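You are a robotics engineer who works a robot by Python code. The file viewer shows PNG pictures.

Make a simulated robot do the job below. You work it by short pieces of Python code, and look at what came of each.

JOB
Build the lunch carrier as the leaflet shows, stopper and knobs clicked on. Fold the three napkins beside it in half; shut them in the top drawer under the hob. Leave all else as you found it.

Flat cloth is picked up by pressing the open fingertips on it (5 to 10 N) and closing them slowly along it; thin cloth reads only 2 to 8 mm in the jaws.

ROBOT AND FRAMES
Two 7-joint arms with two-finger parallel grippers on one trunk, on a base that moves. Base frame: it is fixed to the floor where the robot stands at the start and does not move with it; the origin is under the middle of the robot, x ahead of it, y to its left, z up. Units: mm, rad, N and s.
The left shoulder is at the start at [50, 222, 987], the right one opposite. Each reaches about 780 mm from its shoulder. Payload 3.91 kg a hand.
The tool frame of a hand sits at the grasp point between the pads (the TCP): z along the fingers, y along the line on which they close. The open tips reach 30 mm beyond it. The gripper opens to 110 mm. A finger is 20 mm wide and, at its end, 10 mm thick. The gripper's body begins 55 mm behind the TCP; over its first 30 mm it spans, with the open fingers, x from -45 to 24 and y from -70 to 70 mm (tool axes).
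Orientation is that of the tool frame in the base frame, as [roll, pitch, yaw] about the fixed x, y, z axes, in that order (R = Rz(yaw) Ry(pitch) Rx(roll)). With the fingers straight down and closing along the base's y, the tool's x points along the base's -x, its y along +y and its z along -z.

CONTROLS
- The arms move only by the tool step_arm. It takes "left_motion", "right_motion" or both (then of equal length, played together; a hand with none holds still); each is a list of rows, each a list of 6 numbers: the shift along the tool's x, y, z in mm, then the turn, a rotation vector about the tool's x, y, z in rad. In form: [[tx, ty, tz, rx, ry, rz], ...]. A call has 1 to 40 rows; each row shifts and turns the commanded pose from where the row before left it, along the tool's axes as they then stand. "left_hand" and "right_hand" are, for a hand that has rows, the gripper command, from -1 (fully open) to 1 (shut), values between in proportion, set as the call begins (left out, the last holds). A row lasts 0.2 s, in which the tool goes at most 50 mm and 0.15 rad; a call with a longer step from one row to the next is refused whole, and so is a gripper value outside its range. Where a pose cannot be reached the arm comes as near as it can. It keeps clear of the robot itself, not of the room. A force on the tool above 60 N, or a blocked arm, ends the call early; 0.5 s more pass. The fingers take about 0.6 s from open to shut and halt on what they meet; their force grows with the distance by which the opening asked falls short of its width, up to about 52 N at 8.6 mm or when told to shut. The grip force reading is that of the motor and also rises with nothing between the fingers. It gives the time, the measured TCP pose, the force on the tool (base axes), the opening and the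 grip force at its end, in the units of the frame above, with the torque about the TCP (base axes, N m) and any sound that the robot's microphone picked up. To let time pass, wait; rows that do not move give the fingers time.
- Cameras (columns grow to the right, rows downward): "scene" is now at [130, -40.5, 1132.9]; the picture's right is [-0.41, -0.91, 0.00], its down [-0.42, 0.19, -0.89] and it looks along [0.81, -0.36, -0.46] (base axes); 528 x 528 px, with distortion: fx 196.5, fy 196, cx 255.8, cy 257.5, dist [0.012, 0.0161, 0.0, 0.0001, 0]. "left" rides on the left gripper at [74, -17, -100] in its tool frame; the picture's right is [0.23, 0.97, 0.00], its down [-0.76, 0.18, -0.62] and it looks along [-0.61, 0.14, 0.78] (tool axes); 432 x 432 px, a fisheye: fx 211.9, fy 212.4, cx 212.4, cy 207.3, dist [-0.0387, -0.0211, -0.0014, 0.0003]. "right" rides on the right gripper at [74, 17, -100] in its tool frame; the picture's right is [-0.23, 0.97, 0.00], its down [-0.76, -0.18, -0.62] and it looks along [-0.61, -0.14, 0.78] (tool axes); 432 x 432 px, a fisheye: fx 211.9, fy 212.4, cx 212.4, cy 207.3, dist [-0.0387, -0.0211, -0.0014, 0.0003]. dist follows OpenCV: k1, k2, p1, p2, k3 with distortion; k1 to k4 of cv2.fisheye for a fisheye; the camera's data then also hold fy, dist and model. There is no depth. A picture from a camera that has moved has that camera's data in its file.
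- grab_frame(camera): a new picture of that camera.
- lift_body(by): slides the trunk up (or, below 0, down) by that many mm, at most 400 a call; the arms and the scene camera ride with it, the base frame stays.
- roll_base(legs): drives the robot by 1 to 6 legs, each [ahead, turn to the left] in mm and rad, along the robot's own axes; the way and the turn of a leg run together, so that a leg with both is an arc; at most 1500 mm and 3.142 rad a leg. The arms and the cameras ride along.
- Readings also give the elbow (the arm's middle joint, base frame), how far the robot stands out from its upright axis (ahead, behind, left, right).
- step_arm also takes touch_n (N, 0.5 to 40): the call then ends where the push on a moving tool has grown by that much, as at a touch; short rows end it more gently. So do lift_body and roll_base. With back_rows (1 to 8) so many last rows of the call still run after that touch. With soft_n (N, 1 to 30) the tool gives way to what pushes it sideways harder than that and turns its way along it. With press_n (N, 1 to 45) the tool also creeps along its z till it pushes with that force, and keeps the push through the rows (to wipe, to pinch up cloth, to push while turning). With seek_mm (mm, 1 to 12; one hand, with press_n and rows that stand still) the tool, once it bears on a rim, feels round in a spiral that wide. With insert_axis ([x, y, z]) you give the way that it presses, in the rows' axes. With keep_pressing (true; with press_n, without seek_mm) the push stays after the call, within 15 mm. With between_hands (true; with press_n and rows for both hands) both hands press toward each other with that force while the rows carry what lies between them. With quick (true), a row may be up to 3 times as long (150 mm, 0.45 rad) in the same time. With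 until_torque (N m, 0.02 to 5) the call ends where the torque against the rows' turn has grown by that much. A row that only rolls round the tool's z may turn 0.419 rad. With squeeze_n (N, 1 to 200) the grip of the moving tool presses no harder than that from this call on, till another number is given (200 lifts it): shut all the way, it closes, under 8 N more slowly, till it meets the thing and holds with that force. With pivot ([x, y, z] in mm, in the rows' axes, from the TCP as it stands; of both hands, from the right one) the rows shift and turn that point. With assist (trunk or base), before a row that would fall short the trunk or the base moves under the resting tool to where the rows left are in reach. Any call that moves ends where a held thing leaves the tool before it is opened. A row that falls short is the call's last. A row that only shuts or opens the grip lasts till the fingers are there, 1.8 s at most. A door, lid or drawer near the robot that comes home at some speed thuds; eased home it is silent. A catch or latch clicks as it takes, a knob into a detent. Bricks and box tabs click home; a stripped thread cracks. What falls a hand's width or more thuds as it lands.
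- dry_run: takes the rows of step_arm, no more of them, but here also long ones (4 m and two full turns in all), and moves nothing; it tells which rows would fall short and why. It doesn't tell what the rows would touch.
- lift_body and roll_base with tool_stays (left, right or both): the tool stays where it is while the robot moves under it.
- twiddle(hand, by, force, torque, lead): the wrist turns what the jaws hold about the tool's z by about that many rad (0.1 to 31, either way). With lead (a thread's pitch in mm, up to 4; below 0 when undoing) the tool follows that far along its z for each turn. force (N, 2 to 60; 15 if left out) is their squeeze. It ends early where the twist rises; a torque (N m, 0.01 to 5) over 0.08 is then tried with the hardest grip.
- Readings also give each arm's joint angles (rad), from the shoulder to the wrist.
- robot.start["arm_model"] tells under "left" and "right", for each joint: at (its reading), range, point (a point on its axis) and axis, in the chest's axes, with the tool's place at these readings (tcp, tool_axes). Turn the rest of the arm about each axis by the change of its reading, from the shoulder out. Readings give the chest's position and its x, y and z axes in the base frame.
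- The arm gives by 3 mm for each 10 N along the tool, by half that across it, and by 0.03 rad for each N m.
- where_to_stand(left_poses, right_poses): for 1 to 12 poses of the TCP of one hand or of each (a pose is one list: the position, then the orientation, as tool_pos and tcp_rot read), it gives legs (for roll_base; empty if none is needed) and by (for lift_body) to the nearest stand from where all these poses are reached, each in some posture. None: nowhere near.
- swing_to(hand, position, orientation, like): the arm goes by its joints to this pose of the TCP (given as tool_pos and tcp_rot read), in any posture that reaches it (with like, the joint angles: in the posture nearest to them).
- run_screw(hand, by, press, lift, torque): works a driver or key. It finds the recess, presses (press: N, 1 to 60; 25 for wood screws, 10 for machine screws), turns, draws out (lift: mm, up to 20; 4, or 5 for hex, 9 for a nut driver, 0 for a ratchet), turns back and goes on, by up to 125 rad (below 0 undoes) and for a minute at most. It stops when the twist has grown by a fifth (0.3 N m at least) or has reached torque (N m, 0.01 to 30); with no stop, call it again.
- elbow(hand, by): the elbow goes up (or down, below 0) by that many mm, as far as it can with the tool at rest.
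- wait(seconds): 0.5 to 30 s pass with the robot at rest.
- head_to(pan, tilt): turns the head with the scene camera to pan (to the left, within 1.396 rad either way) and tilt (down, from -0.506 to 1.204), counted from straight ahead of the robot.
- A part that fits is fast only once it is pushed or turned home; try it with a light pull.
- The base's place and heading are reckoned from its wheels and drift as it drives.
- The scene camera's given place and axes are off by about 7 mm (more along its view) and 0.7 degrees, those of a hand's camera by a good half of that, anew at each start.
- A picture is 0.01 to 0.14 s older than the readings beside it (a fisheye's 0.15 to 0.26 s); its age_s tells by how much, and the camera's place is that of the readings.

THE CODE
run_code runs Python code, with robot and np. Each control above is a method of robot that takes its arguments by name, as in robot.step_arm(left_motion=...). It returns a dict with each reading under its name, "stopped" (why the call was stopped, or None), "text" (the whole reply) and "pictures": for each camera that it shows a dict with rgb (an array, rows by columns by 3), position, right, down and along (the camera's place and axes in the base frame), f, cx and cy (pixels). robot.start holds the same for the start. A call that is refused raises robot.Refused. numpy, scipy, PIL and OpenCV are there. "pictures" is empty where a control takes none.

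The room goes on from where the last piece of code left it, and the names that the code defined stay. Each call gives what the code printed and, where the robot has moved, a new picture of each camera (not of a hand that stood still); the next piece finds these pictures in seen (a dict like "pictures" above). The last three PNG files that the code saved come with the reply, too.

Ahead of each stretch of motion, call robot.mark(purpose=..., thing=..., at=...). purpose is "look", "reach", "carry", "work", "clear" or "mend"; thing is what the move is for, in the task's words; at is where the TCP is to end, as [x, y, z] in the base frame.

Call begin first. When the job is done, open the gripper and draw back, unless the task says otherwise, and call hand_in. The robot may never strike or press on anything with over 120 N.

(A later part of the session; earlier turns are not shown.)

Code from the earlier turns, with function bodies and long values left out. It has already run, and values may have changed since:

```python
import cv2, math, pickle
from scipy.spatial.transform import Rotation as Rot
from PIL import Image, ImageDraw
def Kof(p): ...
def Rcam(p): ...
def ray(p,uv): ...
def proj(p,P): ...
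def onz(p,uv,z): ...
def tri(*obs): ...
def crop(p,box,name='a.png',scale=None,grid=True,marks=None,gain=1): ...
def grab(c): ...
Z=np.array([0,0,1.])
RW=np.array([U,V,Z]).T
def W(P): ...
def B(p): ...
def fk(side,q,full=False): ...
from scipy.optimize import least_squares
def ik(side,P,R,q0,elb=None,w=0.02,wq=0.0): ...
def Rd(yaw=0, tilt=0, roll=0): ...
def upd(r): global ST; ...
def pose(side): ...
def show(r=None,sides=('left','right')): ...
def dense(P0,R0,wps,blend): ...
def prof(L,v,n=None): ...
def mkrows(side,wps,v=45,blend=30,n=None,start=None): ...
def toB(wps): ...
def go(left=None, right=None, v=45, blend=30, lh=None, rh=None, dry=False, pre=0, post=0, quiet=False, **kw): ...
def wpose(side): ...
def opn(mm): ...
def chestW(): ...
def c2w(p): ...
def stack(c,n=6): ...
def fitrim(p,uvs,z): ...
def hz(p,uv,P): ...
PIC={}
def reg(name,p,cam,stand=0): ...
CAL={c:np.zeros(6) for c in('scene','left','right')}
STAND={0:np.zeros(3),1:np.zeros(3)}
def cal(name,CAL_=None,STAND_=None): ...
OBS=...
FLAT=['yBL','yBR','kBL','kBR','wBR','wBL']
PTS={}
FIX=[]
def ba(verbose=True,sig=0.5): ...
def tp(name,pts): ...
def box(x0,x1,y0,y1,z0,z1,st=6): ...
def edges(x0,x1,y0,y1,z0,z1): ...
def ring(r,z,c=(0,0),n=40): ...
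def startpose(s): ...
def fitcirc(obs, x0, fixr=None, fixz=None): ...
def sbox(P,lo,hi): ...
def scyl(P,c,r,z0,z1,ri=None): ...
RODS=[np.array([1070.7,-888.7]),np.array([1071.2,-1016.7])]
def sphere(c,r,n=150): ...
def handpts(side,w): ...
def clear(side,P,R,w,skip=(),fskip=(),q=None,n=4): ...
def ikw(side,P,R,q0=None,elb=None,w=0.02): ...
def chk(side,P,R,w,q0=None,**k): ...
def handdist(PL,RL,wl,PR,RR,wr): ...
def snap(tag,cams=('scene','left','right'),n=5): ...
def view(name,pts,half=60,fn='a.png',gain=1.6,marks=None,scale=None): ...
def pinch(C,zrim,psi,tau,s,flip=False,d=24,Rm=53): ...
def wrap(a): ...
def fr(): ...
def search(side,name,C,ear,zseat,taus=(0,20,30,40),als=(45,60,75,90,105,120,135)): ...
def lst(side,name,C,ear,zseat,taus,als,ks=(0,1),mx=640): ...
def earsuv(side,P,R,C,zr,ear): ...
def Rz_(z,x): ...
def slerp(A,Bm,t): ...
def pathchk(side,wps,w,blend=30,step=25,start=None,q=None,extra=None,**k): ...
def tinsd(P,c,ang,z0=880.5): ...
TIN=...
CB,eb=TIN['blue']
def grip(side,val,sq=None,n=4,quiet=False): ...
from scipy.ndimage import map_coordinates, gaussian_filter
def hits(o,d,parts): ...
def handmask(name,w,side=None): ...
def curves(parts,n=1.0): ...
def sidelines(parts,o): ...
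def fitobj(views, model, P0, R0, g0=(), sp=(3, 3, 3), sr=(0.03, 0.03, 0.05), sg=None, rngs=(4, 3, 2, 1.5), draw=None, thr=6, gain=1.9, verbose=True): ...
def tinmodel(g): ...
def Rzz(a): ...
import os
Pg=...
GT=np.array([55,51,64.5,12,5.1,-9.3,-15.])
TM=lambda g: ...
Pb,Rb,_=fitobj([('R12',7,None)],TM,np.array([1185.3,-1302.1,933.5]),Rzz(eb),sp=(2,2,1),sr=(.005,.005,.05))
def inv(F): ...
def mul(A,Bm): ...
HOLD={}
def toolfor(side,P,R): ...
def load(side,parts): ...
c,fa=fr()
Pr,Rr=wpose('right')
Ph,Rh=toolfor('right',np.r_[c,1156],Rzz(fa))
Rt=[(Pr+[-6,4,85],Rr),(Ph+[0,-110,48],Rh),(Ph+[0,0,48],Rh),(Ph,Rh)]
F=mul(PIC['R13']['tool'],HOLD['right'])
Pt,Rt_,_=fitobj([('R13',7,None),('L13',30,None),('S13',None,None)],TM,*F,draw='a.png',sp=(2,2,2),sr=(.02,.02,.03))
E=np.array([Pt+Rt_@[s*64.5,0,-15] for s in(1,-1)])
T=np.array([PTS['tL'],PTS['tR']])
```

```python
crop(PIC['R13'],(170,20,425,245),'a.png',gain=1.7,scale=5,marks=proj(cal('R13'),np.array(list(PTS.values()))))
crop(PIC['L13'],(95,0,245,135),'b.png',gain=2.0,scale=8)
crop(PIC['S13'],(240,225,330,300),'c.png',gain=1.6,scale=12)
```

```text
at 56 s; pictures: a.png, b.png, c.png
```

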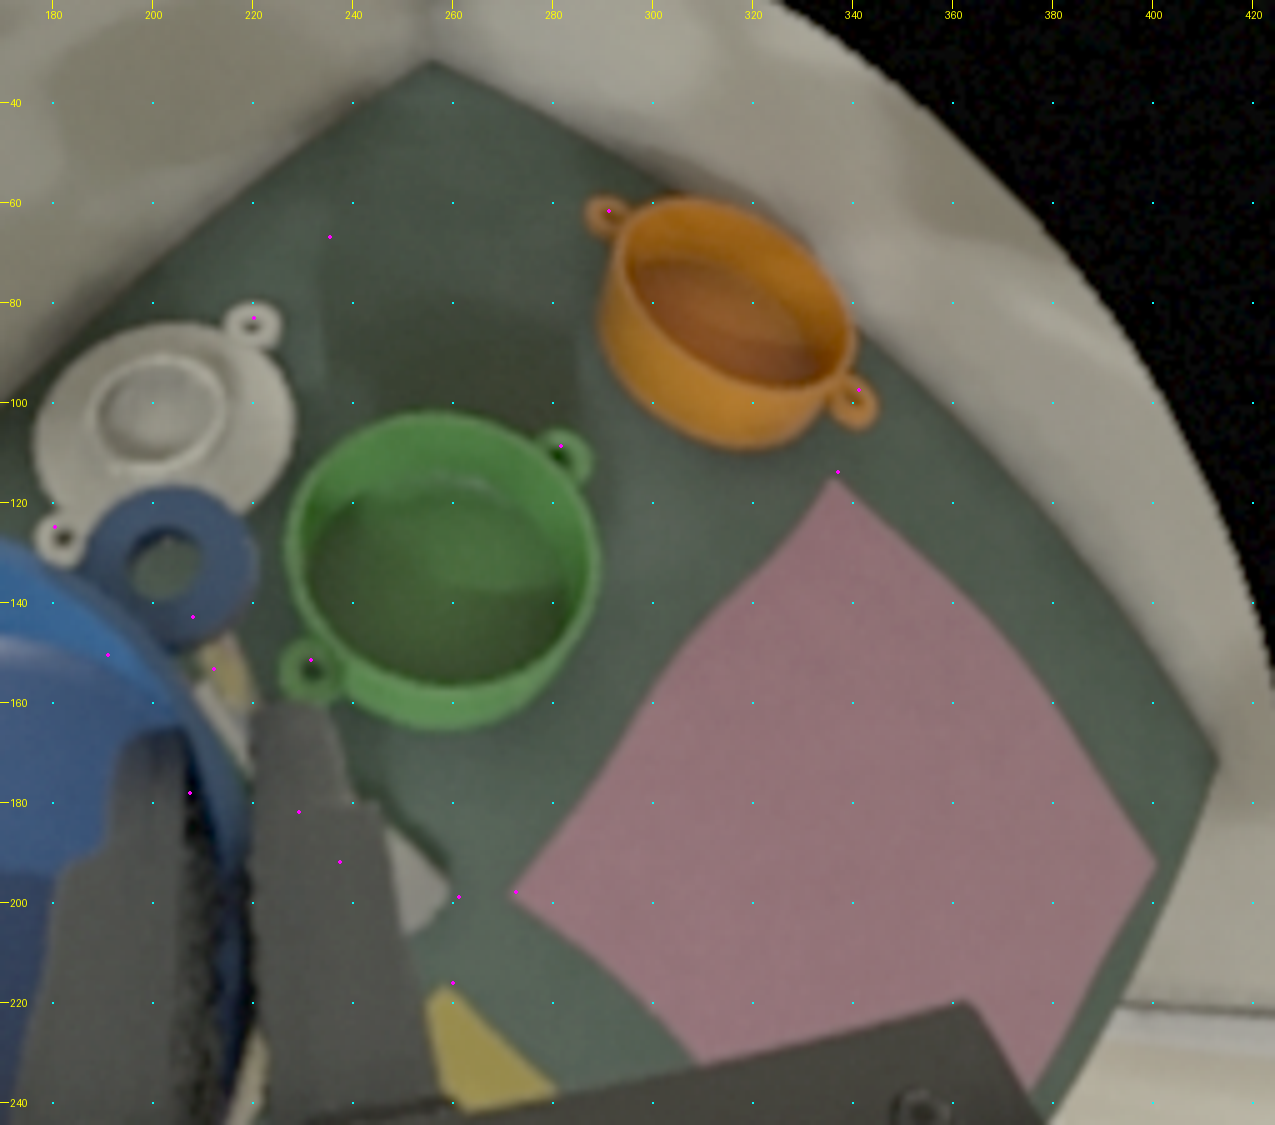

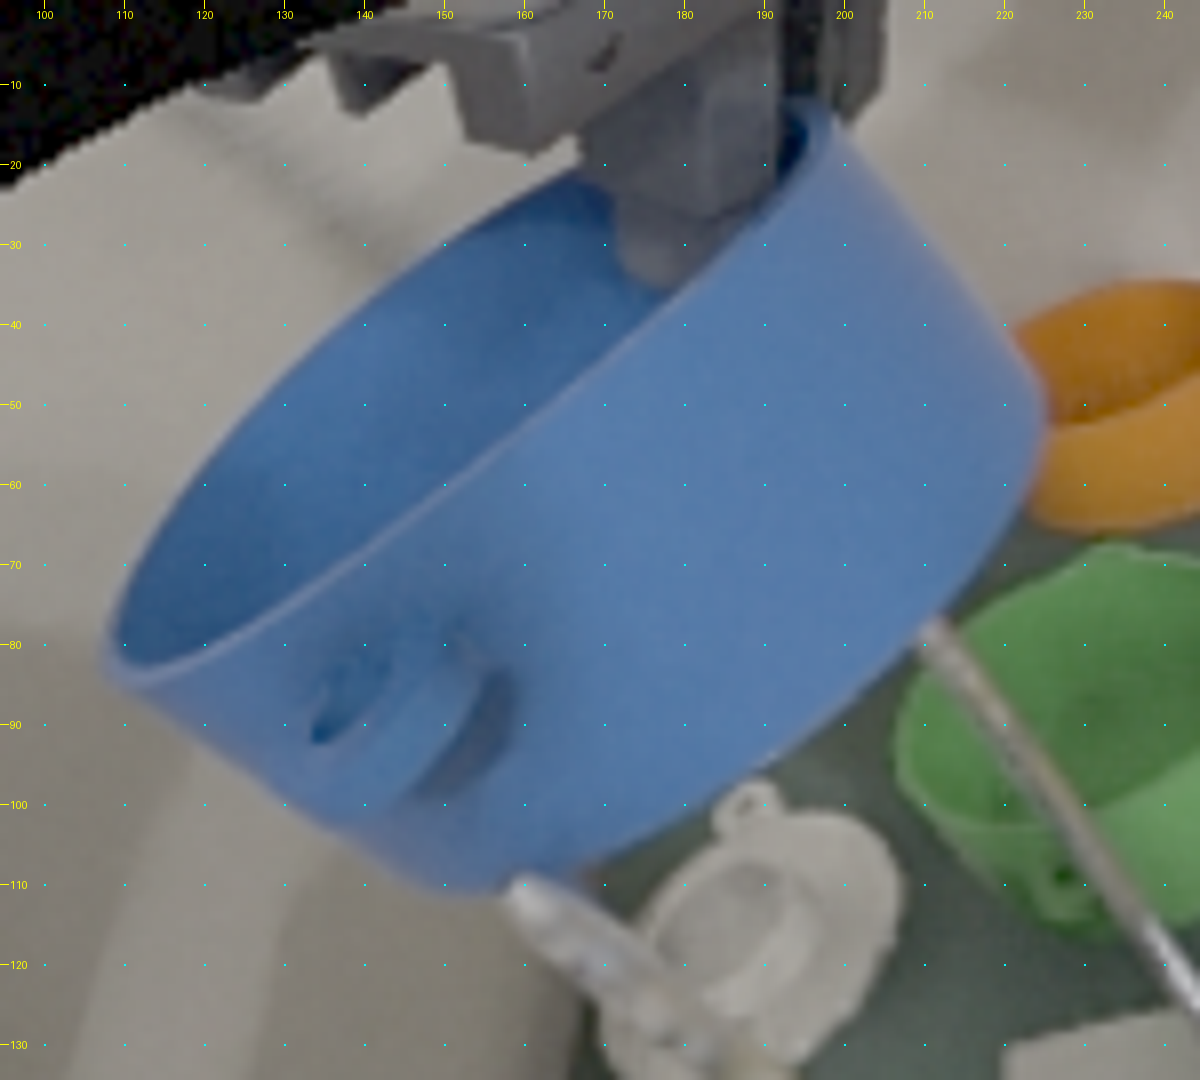

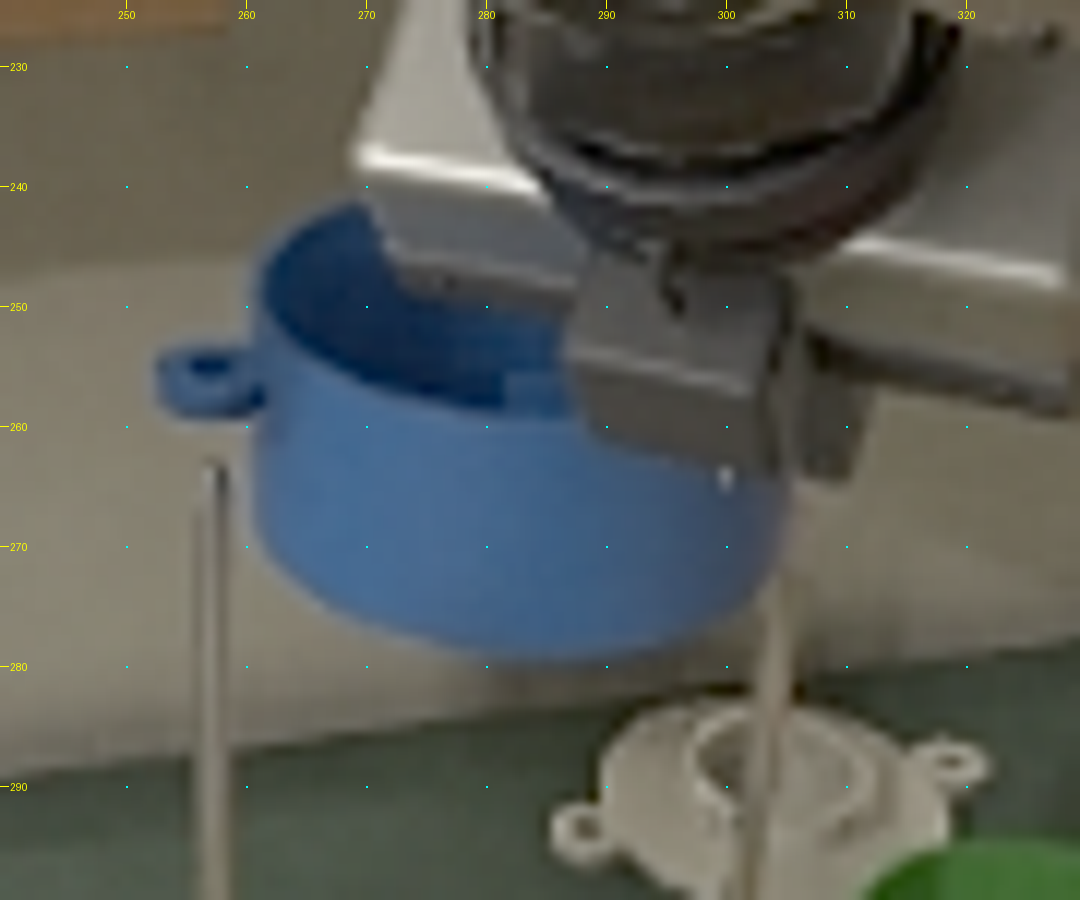

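```python
OBS['R13']=dict(lidR=(219.8,84.6),lidL=(182.2,127),oF=(290.5,62.7),oN=(340.3,99.7),gR=(281.3,110.3),gL=(231.7,153.3),kBR=(336.3,115),kBL=(270.8,198.3),yBR=(258.3,216),qFR=(259.5,198.5),tcorner=(255.8,31.3))
OBS['R10']['tcorner']=(190.3,102.7);OBS['R11']=dict(tcorner=(188.5,66))
OBS['L13']=dict(tL=(159,110),eL=(138.3,86.7),lidL=(185.5,138),lidR=(187.8,99.8),qBR=(219.5,130.5))
OBS['S13']=dict(tL=(257.3,263.3),eL=(256.8,254.7),lidL=(288,293.3),lidR=(319,288))
OBS['R7']['lidL']=(139.7,162)
OBS['R11'].pop('tcorner')
ba()
for k in('L13','S13'):
    print(k,onz(cal(k),OBS[k]['eL'],PTS['eL'][2]))
ze=PTS['eL'][2]
print('eR',onz(cal('R13'),(202.6,132.2),ze),onz(cal('R13'),(202.6,132.2),ze-3))
Pt,Rt_,g=fitobj([('R13',7,None),('L13',30,None,[(150,0,215,34)]),('S13',None,None,[(268,220,330,266)])],tinmodel,*F,GT,sg=[.5,2,.3,.3,.3,1,1],draw='a.png',sp=(4,4,4),sr=(.02,.02,.03),rngs=(6,5,4,3,2,1.5))
E=np.array([Pt+Rt_@[s*64.5,0,g[5]] for s in(1,-1)]);print(Pt,E)
```

```text
rms 0.35 [('R7', 'lidL', array([ 1.1, -0.6])), ('S13', 'eL', array([ 0. , -1.7]))]
scene [-6.6 -2.  -2.9 -5.4  3.6 10. ] +- [1.9 1.7 1.1 2.7 2.4 1.8]
left [  0.3  -0.5   1.2 -18.    4.6  -1.1] +- [0.7 0.8 0.7 2.1 1.6 1.3]
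right [-1.2  1.1  1.  -0.4 -6.1  1.2] +- [0.7 0.9 0.8 1.9 1.7 1.3]
{0: array([0., 0., 0.]), 1: array([-1.464, -1.241,  0.002])}
bFL [1181.8 -615.1  886.1]; bR2 [ 1038.8 -1040.9   892.3]; blL [ 1186.6 -1235.8   920.8]; cup [1024.2 -651.2  913.4]; eL [1026.7 -911.1 1162.9]; gL [ 1065.7 -1082.2   923.7]; gR [ 1051.9 -1210.3   923.5]; hL [1210.1 -651.4  895. ]; hR [1211.1 -779.4  894.3]; k1 [1024.2 -562.7  898. ]; k2 [ 994.7 -514.7  899. ]; kBL [  959.3 -1074.3   880.6]; kBR [  963.6 -1324.4   880.4]; lidL [ 1189.9 -1066.5   889.1]; lidR [ 1198.6 -1195.1   888.8]; oF [ 1110.2 -1335.5   921.8]; oN [  978.  -1337.5   923. ]; pBL [1137.5 -871.8  887.9]; pBR [ 1137.6 -1038.5   887.7]; pFL [1014.9 -872.1  887.4]; pFR [ 1015.5 -1037.    885.9]; qBL [1097.3 -894.7  891. ]; qBR [ 1101.7 -1061.3   887.2]; qFL [ 973.3 -895.4  891.8]; qFR [  975.6 -1058.1   890.9]; rLb [1075.1 -889.1  888.8]; rLt [1072.8 -889.7 1129.1]; rRb [ 1074.8 -1019.    889.4]; rRt [ 1073.3 -1016.6  1129.9]; stop [1021.7 -814.6  897.7]; tL [1034.9 -913.2 1130. ]; tR [ 1037.6 -1040.4  1128.7]; tcorner [ 1274.8 -1430.5   869.2]; wBL [ 960.6 -472.8  880.7]; wBR [ 960.4 -723.8  880.4]; yBL [ 966.9 -781.   880.8]; yBR [  954.4 -1032.6   880.5]; L13 [1027.143 -911.592 1162.855]
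S13 [1018.855 -909.505 1162.855]
eR [ 1032.851 -1041.095  1162.855] [ 1034.092 -1041.566  1159.855]
n [114, 112, 124] med 0.38 dP [-6.81  0.52  5.76] drot deg [-0.87  2.35  1.53] g [ 54.81  49.87  63.84  11.32   4.7  -10.03 -13.56]
[1031.683 -977.507 1166.086] [[ 1029.079  -913.504  1153.531]
 [ 1034.598 -1042.286  1158.596]]
at 56 s; pictures: t.png, a.png
```

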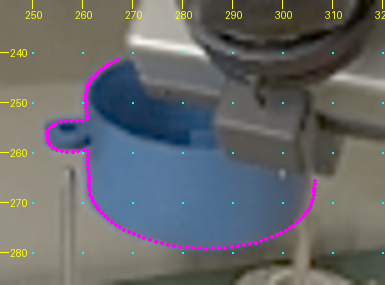

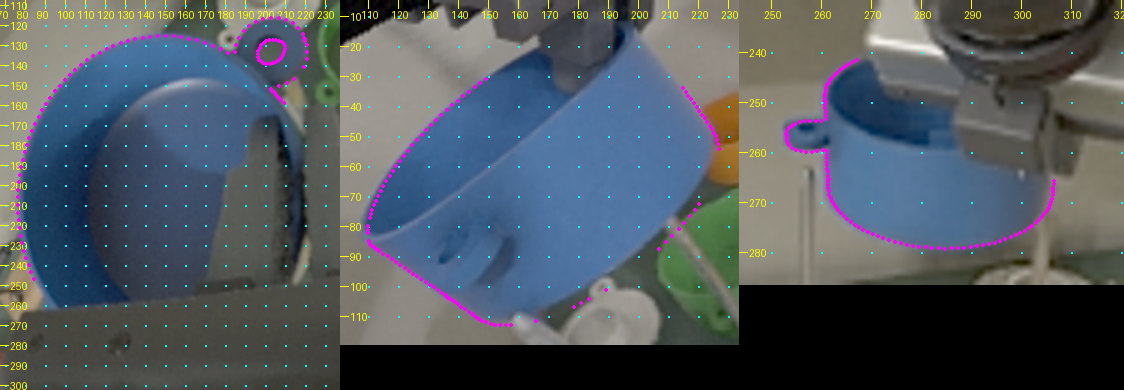

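```python
def bear(name,uv):
    d=ray(cal(name),uv).reshape(-1,3);return np.arctan2(d[:,1],d[:,0])
def reloff(name,uv_part,uv_rod,rod):
    p=cal(name);dist=np.linalg.norm(rod-p['position'][:2]);a=bear(name,uv_rod);b=bear(name,uv_part).mean()
    n=np.array([-np.sin(a.mean()),np.cos(a.mean())]);o=wrap(b-a.mean())*dist
    print(name,'rod bearings (mm)',((a-np.arctan2(*(rod-p['position'][:2])[::-1]))*dist).round(1),'n',n.round(2),'off',round(o,2));return n,o
RODS[0]=PTS['tL'][:2].copy();RODS[1]=PTS['tR'][:2].copy()
n1,o1=reloff('L13',[(138.3,86.5)],[(159.3,110.7),(165.3,115.7),(198,143.3),(225,167.5)],RODS[0])
n2,o2=reloff('S13',[(256.8,255)],[(257.3,264),(257.1,275),(257.1,295)],RODS[0])
print('left ear minus rod',np.linalg.solve([n1,n2],[o1,o2]))
n3,o3=reloff('R13',[(202.6,132.2)],[(212.3,149),(215.8,157)],RODS[1])
print(cal('R13')['position'])
for z in(1149,1151,1153): print(z,onz(cal('R13'),(202.6,132.2),z)[:2]-RODS[1],onz(cal('L13'),(138.3,86.5),z)[:2]-RODS[0])
Pt,Rt_,g=fitobj([('R13',7,None)],TM,*F,sp=(4,4,.7),sr=(.01,.01,.05),rngs=(4,3,2,1.5))
print(np.array([Pt+Rt_@[s*64.5,0,-9.3] for s in(1,-1)]),RODS)
Pt,Rt_,g=fitobj([('L13',30,None,[(150,0,215,34)])],TM,*F,sp=(4,4,2),sr=(.01,.01,.001),rngs=(8,6,4,3,2,1.5),draw='a.png',thr=3)
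print(Pt)
```

```text
L13 rod bearings (mm) [-0.1  0.1  0.5  1.2] n [0.73 0.68] off -5.37
S13 rod bearings (mm) [-0.7 -0.1  0.1] n [0.2  0.98] off 0.6
left ear minus rod [-9.713  2.613]
R13 rod bearings (mm) [-2.6 -2. ] n [0.35 0.94] off -0.0
[  983.813 -1022.506  1281.423]
1149 [ 1.024 -2.847] [ 14.062 -23.908]
1151 [ 0.197 -2.533] [ 10.932 -20.273]
1153 [-0.631 -2.22 ] [  7.801 -16.637]
n [104] med 0.28 dP [-2.47 -0.67  1.52] drot deg [ 0.31 -1.19  0.93] g []
[[ 1033.862  -914.034  1154.005]
 [ 1038.04  -1042.934  1151.093]] [array([1034.864, -913.161]), array([ 1037.557, -1040.42 ])]
n [132] med 0.17 dP [-5.13 -1.92  8.71] drot deg [ 0.94 -0.33  0.01] g []
[1033.354 -979.948 1169.041]
at 56 s; pictures: t.png, a.png
```

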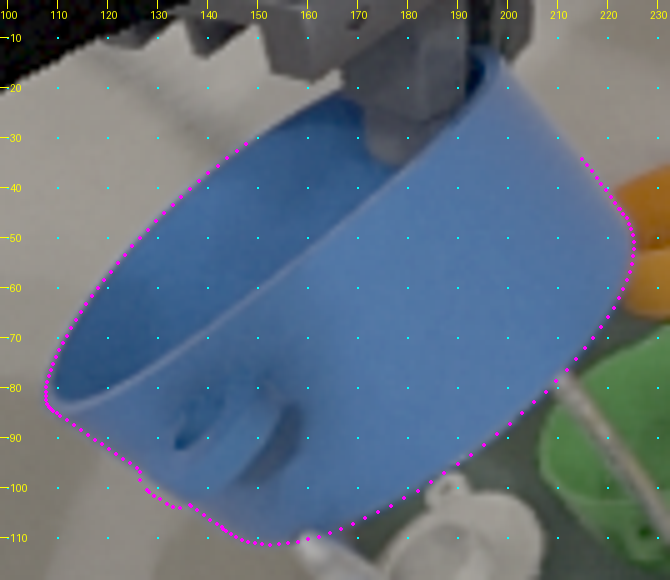

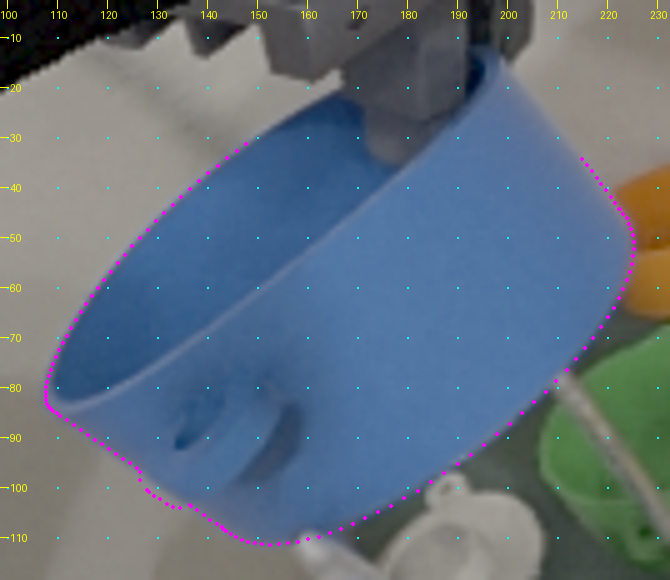

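```python
P,R=PIC['R13']['tool']
M=np.vstack([edges(-10,10,3.5,13.5,-55,30),edges(-10,10,-13.5,-3.5,-55,30),edges(-24,24,-65,65,-95,-55)])
X=P+M@R.T
crop(PIC['L13'],(110,0,230,60),'a.png',gain=2.0,scale=10,marks=proj(cal('L13'),X))
crop(PIC['S13'],(255,215,345,280),'b.png',gain=2.0,scale=12,marks=proj(cal('S13'),X))
P,R=PIC['L13']['tool']
M=np.vstack([edges(-10,10,15,25,-55,30),edges(-10,10,-25,-15,-55,30),edges(-24,24,-65,65,-95,-55)])
crop(PIC['S13'],(160,230,250,315),'c.png',gain=2.0,scale=11,marks=proj(cal('S13'),P+M@R.T))
for k in('L10','L13'):
    q=PIC[k];P,R=q['tool'];print(k,(W(q['position'])-P)@R,q['position'],q['along'])
```

```text
L10 [  73.618  -17.288 -100.326] [  532.  -1102.   1226.5] [ 0.326 -0.423 -0.846]
L13 [  73.493  -17.407 -100.436] [  531.9 -1102.3  1226.6] [ 0.327 -0.422 -0.846]
at 56 s; pictures: a.png, b.png, c.png
```

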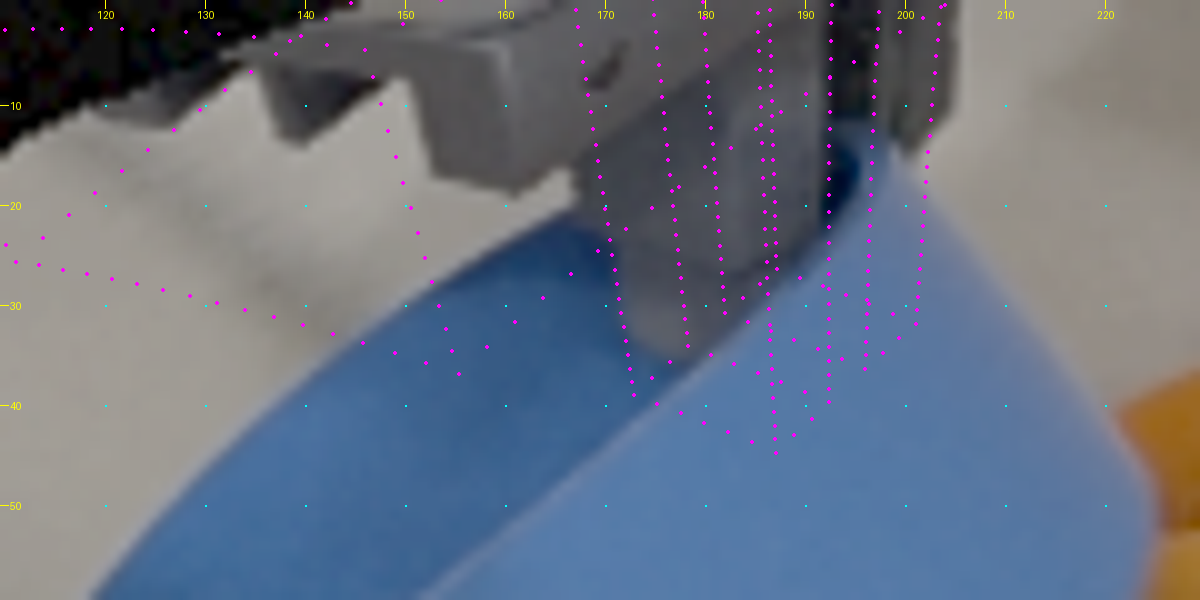

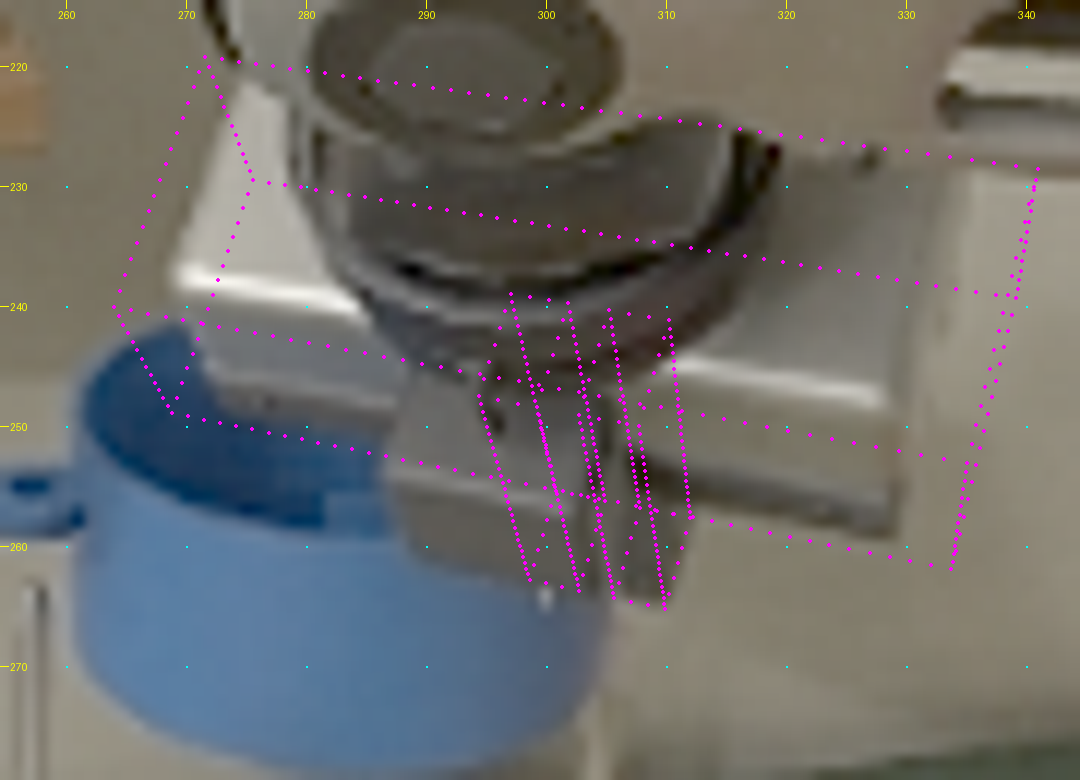

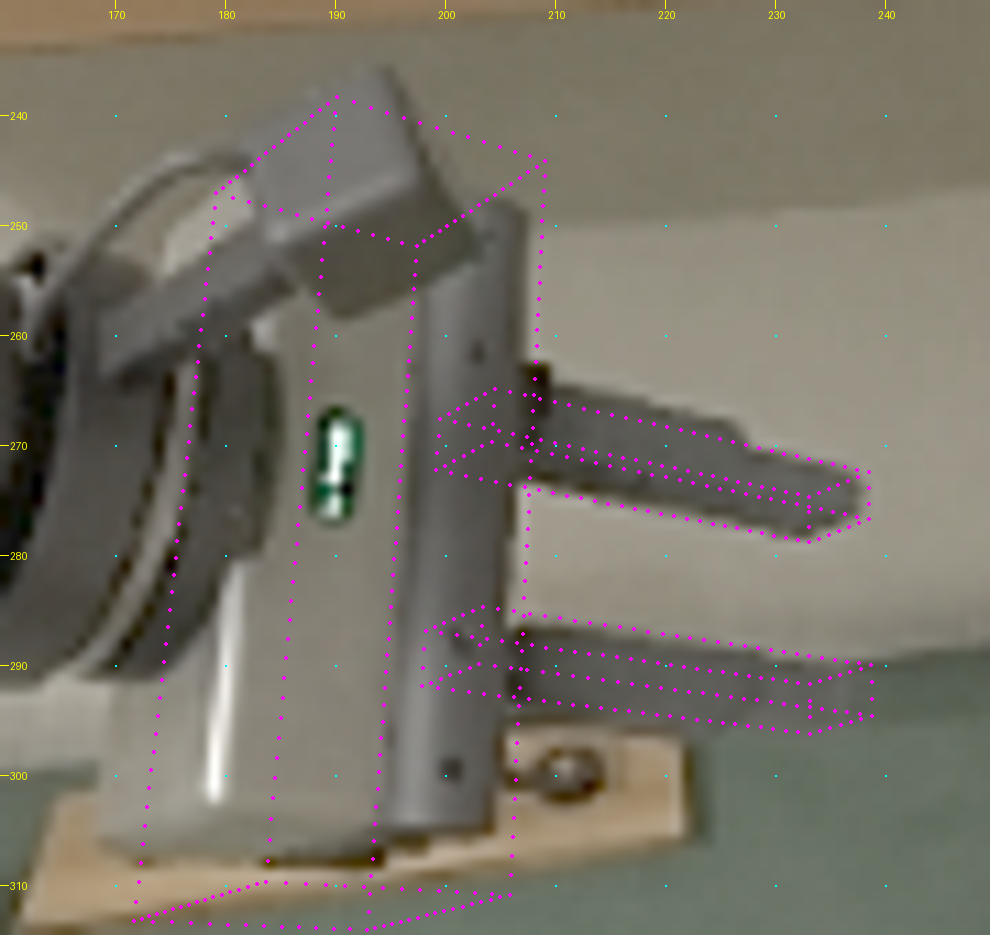

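```python
for k in CAL: CAL[k]=np.r_[CAL[k][:6],0,0,0,0]
POFF={}
def cal(name,CAL_=None,STAND_=None,POFF_=None):
    p=PIC[name] if isinstance(name,str) else name
    x=(CAL_ or CAL)[p['cam']];s=(STAND_ or STAND)[p['stand']];y=(POFF if POFF_ is None else POFF_).get(p.get('name'),np.zeros(6))
    if '_R' not in p: p['_R']=RW.T@Rcam(p)
    R=p['_R'];P=W(p['position'])+R@(x[:3]+y[:3]);R=R@Rot.from_rotvec(x[3:6]+y[3:]).as_matrix()
    if p['stand']:
        Rs=Rot.from_euler('z',s[2]).as_matrix();c=np.array([500,-815,0.]);P=c+Rs@(P-c)+np.r_[s[:2],0];R=Rs@R
    q=dict(p);q['position']=P;q['right'],q['down'],q['along']=R.T
    q['f']=p['f']*(1+x[6]);q['fy']=p['fy']*(1+x[6]);q['dist']=np.array(p['dist'],float).copy();q['dist'][0]+=x[7];q['cx']=p['cx']+x[8];q['cy']=p['cy']+x[9]
    return q
HELD={}  # point name -> {picture: tool frame}: a point that rides with a hand
DIST=[]
def ba(verbose=False,sig=0.4,si=(.01,.01,1.5),sp=(.4,.001)):
    names=sorted({n for o in OBS.values() for n in o if sum(n in oo for oo in OBS.values())>1})
    def held(n,k): return HELD[n][k] if n in HELD else None
    def init(n):
        obs=[]
        for k,o in OBS.items():
            if n in o:
                p=cal(k)
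                if n in HELD:
                    Fi=inv(HELD[n][k]);p['position']=Fi[0]+Fi[1]@p['position']
                    for a in('right','down','along'):p[a]=Fi[1]@p[a]
                obs.append((p,o[n]))
        return tri(*obs)[0]
    X0=np.array([init(n) for n in names]);cams=list(CAL);sts=[s for s in STAND if s];pk=[k for k in OBS if OBS[k]]
    sc=np.array([1,1,1,.001,.001,.001,.001,.001,1,1]);n0=30+3*len(sts);n1=n0+6*len(pk)
    def unpack(x):
        C={c:x[10*i:10*i+10]*sc for i,c in enumerate(cams)}
        S={0:np.zeros(3)};S.update({s:x[30+3*i:33+3*i]*np.array([1,1,.001]) for i,s in enumerate(sts)})
        return C,S,{k:x[n0+6*i:n0+6*i+6]*sc[:6] for i,k in enumerate(pk)},x[n1:].reshape(-1,3)
    def f(x,det=False):
        C,S,O,X=unpack(x);e=[];lab=[]
        for k,o in OBS.items():
            ns=[n for n in o if n in names]
            if not ns: continue
            Y=np.array([X[names.index(n)] if n not in HELD else HELD[n][k][0]+HELD[n][k][1]@X[names.index(n)] for n in ns])
            d=proj(cal(k,C,S,O),Y).reshape(-1,2)-np.array([o[n] for n in ns])
            e.append(d.ravel()/sig);lab+=[(k,n,dd) for n,dd in zip(ns,d)]
        for k,pt,uv,sg in FIX:
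            d=proj(cal(k,C,S,O),pt)-np.array(uv);e.append(d/sg);lab.append((k,'fix',d))
        for c in cams:
            s=(4.5,.008) if c=='scene' else (2.5,.0045);e.append(C[c]/np.r_[[s[0]]*3,[s[1]]*3,si[0],si[1],si[2],si[2]])
        for s in sts: e.append(S[s]/np.array([3,3,.004]))
        for k in pk: e.append(O[k]/np.r_[[sp[0]]*3,[sp[1]]*3])
        z=np.array([X[names.index(n),2] for n in FLAT if n in names]);e.append((z-z.mean())/0.4)
        for a,b,dd,sg in DIST: e.append([(np.linalg.norm(X[names.index(a)]-X[names.index(b)])-dd)/sg])
        return lab if det else np.concatenate(e)
    x0=np.r_[np.concatenate([CAL[c]/sc for c in cams]),np.concatenate([STAND[s]*np.array([1,1,1000]) for s in sts]),np.zeros(6*len(pk)),X0.ravel()]
    s=least_squares(f,x0,loss='soft_l1',f_scale=2,max_nfev=25)
    C,S,O,X=unpack(s.x);CAL.update(C);STAND.update(S);POFF.update(O);PTS.update(zip(names,X))
    lab=f(s.x,True);print('cost',round(s.cost,1),'rms',np.sqrt(np.mean([l[2]**2 for l in lab])).round(2),[(l[0],l[1],l[2].round(1)) for l in lab if np.linalg.norm(l[2])>1.0])
    sd=np.sqrt(np.diag(np.linalg.inv(s.jac.T@s.jac)))
    for i,c in enumerate(cams): print(c,s.x[10*i:10*i+10].round(1),'+-',sd[10*i:10*i+10].round(1))
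    print('; '.join(f'{n} {PTS[n].round(1)}' for n in names if verbose is True or (verbose and n in verbose)))
OBS['L13']['tL']=(158,109.3);OBS['L10']['tL']=(157.5,109.5)
OBS['R10']['blR']=(205.3,151);OBS['R11']['blR']=(201.2,131.6);OBS['S10']['blR']=(361,279.2);OBS['S10'].pop('blR')
OBS['R13'].pop('tcorner');OBS['R10'].pop('tcorner')
import time;t0=time.time();ba(['tL','tR','eL','kBL','blR','blL','gL']);print(time.time()-t0)
```

```text
cost 84.2 rms 0.28 [('L10', 'gL', array([1.1, 0.3])), ('R10', 'lidR', array([1. , 0.3])), ('S13', 'eL', array([-0. , -1.2]))]
scene [-8.8 -3.4 -0.9 -3.9  1.7 10.4 -2.8  2.  -1.3 -0.7] +- [2.2 1.7 3.3 5.4 2.8 2.1 5.  4.2 0.7 1. ]
left [  0.2  -0.4   2.3 -10.   -1.3  -0.9   1.5  -3.3  -0.9  -1.3] +- [0.8 1.1 1.4 3.9 3.6 1.7 4.5 3.  0.7 0.9]
right [-1.6  1.   1.6 -2.1 -1.3  2.3 -3.2  4.2  0.9  0.3] +- [0.9 1.1 1.3 3.3 3.7 1.6 4.4 3.  0.8 0.7]
blL [ 1186.6 -1235.7   921.2]; blR [ 1187.1 -1367.7   916.8]; eL [1027.  -910.9 1162.4]; gL [ 1065.6 -1082.3   923.6]; kBL [  959.6 -1074.5   880.4]; tL [1035.1 -913.2 1130.6]; tR [ 1037.5 -1040.4  1128.3]
2.3728344440460205
at 56 s; pictures: none, as the robot has not moved
```

```python
g=robot.grab_frame(camera='left');print({k:v for k,v in g.items() if k!='pictures'},g['pictures']['left']['age_s'],PIC['L13']['age_s'])
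r=upd(robot.wait(seconds=0.5));show(r)
snap('14')
for c in 'LRS':
    a=PIC[c+'13']['rgb'].astype(float);b=PIC[c+'14']['rgb'].astype(float);print(c,np.abs(a-b).mean(),np.percentile(np.abs(a-b),99.5))
crop(PIC['L14'],(95,0,245,135),'b.png',gain=2.0,scale=8)
```

```text
{'stopped': None, 'text': 'taken', 'taken': ''} 0.242 0.242
t 56.5 stopped: None | base [132.9, -949.7, -0.454] chest [132.5, -950.4, 1222.8] out [540.0, 290.0, 290.0, 430.0]
  left W [ 987.1 -832.5 1121.2] z [ 0.303 -0.802 -0.515] y [-0.77   0.113 -0.628] F [-0.9 -2.1 -0.5] T [ 0.1  -0.11  0.23] w 29.9 g 0.1 elb [ 750. -642.  996.] q [0.632, -0.11, -0.14, 1.883, 0.806, -1.719, 1.803]
  right W [ 1000.7 -1015.5  1158.6] z [ 0.509 -0.393 -0.766] y [-0.607 -0.795  0.004] F [ 2.9  0.2 -1.5] T [ 0.14  0.41 -0.1 ] w 6.7 g 39.8 elb [  785. -1204.  1289.] q [1.836, 0.597, -1.62, 1.852, 1.127, -1.789, -1.368]
L 1.5488415209190671 36.0
R 1.440432813214449 20.0
S 1.172682076446281 15.0
at 57 s; pictures: scene, b.png
```

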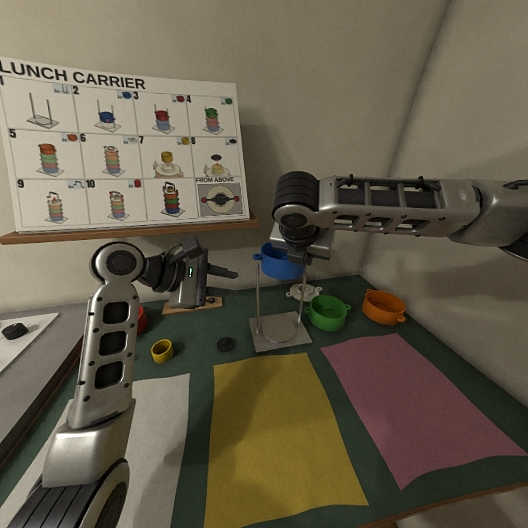

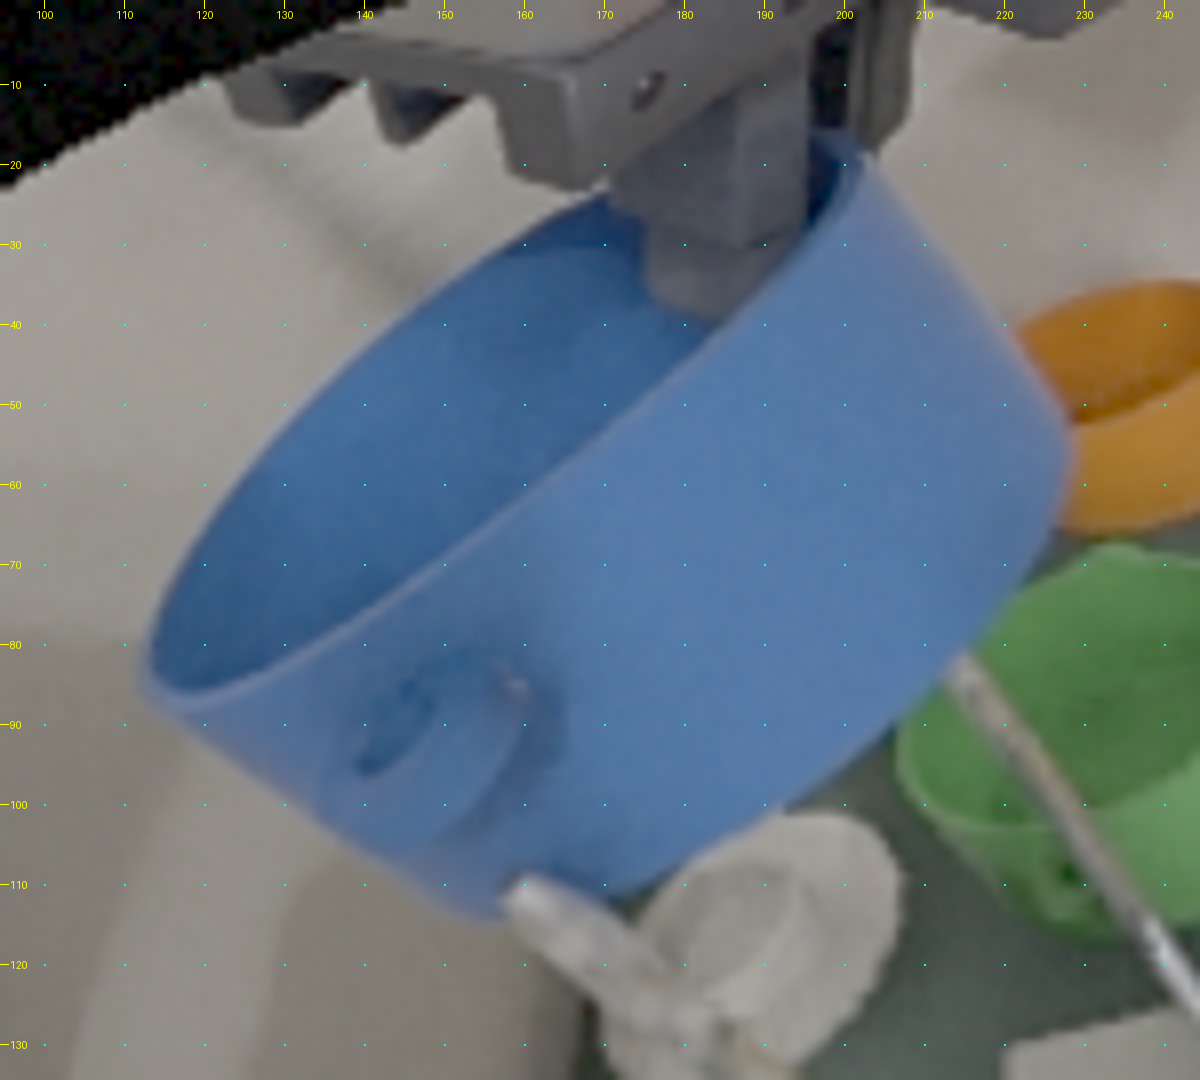

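```python
def flow(a,b,names=None,win=9):
    names=names or list(OBS[a]);A=cv2.cvtColor(PIC[a]['rgb'],cv2.COLOR_RGB2GRAY);Bm=cv2.cvtColor(PIC[b]['rgb'],cv2.COLOR_RGB2GRAY)
    p0=np.array([OBS[a][n] for n in names],np.float32).reshape(-1,1,2)
    p1,st,er=cv2.calcOpticalFlowPyrLK(A,Bm,p0,None,winSize=(win,win),maxLevel=0)
    out={n:tuple(float(x) for x in p) for n,p,s,e in zip(names,p1[:,0],st[:,0],er[:,0]) if s and e<7}
    print(b,{n:(np.array(out[n])-OBS[a][n]).round(1).tolist() for n in out});return out
OBS['L14']=flow('L10','L14',['qBR','qFR','qFL','qBL','bR2','yBR','kBL','kBR','oN','gL'])
OBS['R14']=flow('R13','R14',['lidR','oF','oN','gR','gL','kBR','kBL','yBR','qFR'])
crop(PIC['R8'],(90,40,410,200),'a.png',gain=1.9,scale=4,marks=proj(cal('R8'),np.array([PTS[k] for k in PTS if k[0] not in 'qte'])))
crop(PIC['L8'],(40,30,432,220),'b.png',gain=2.0,scale=4,marks=proj(cal('L8'),np.array([PTS[k] for k in PTS if k[0] not in 'qte'])))
crop(PIC['R14'],(170,95,250,175),'c.png',gain=1.9,scale=12)
```

```text
L14 {'qBR': [0.9, 0.1], 'qFR': [-0.0, 0.4], 'qFL': [-0.4, 0.3], 'qBL': [0.4, -0.1], 'yBR': [0.7, 0.9], 'kBL': [0.9, 0.6], 'kBR': [1.5, 0.8], 'oN': [1.4, 0.3], 'gL': [-5.6, -6.2]}
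R14 {'lidR': [0.3, -0.9], 'oF': [0.6, -0.8], 'oN': [0.9, -0.4], 'gR': [0.6, -0.7], 'gL': [0.1, -0.6], 'kBR': [0.7, -0.6], 'kBL': [0.3, -0.1], 'yBR': [0.2, -0.2], 'qFR': [0.5, 0.0]}
at 57 s; pictures: a.png, b.png, c.png
```

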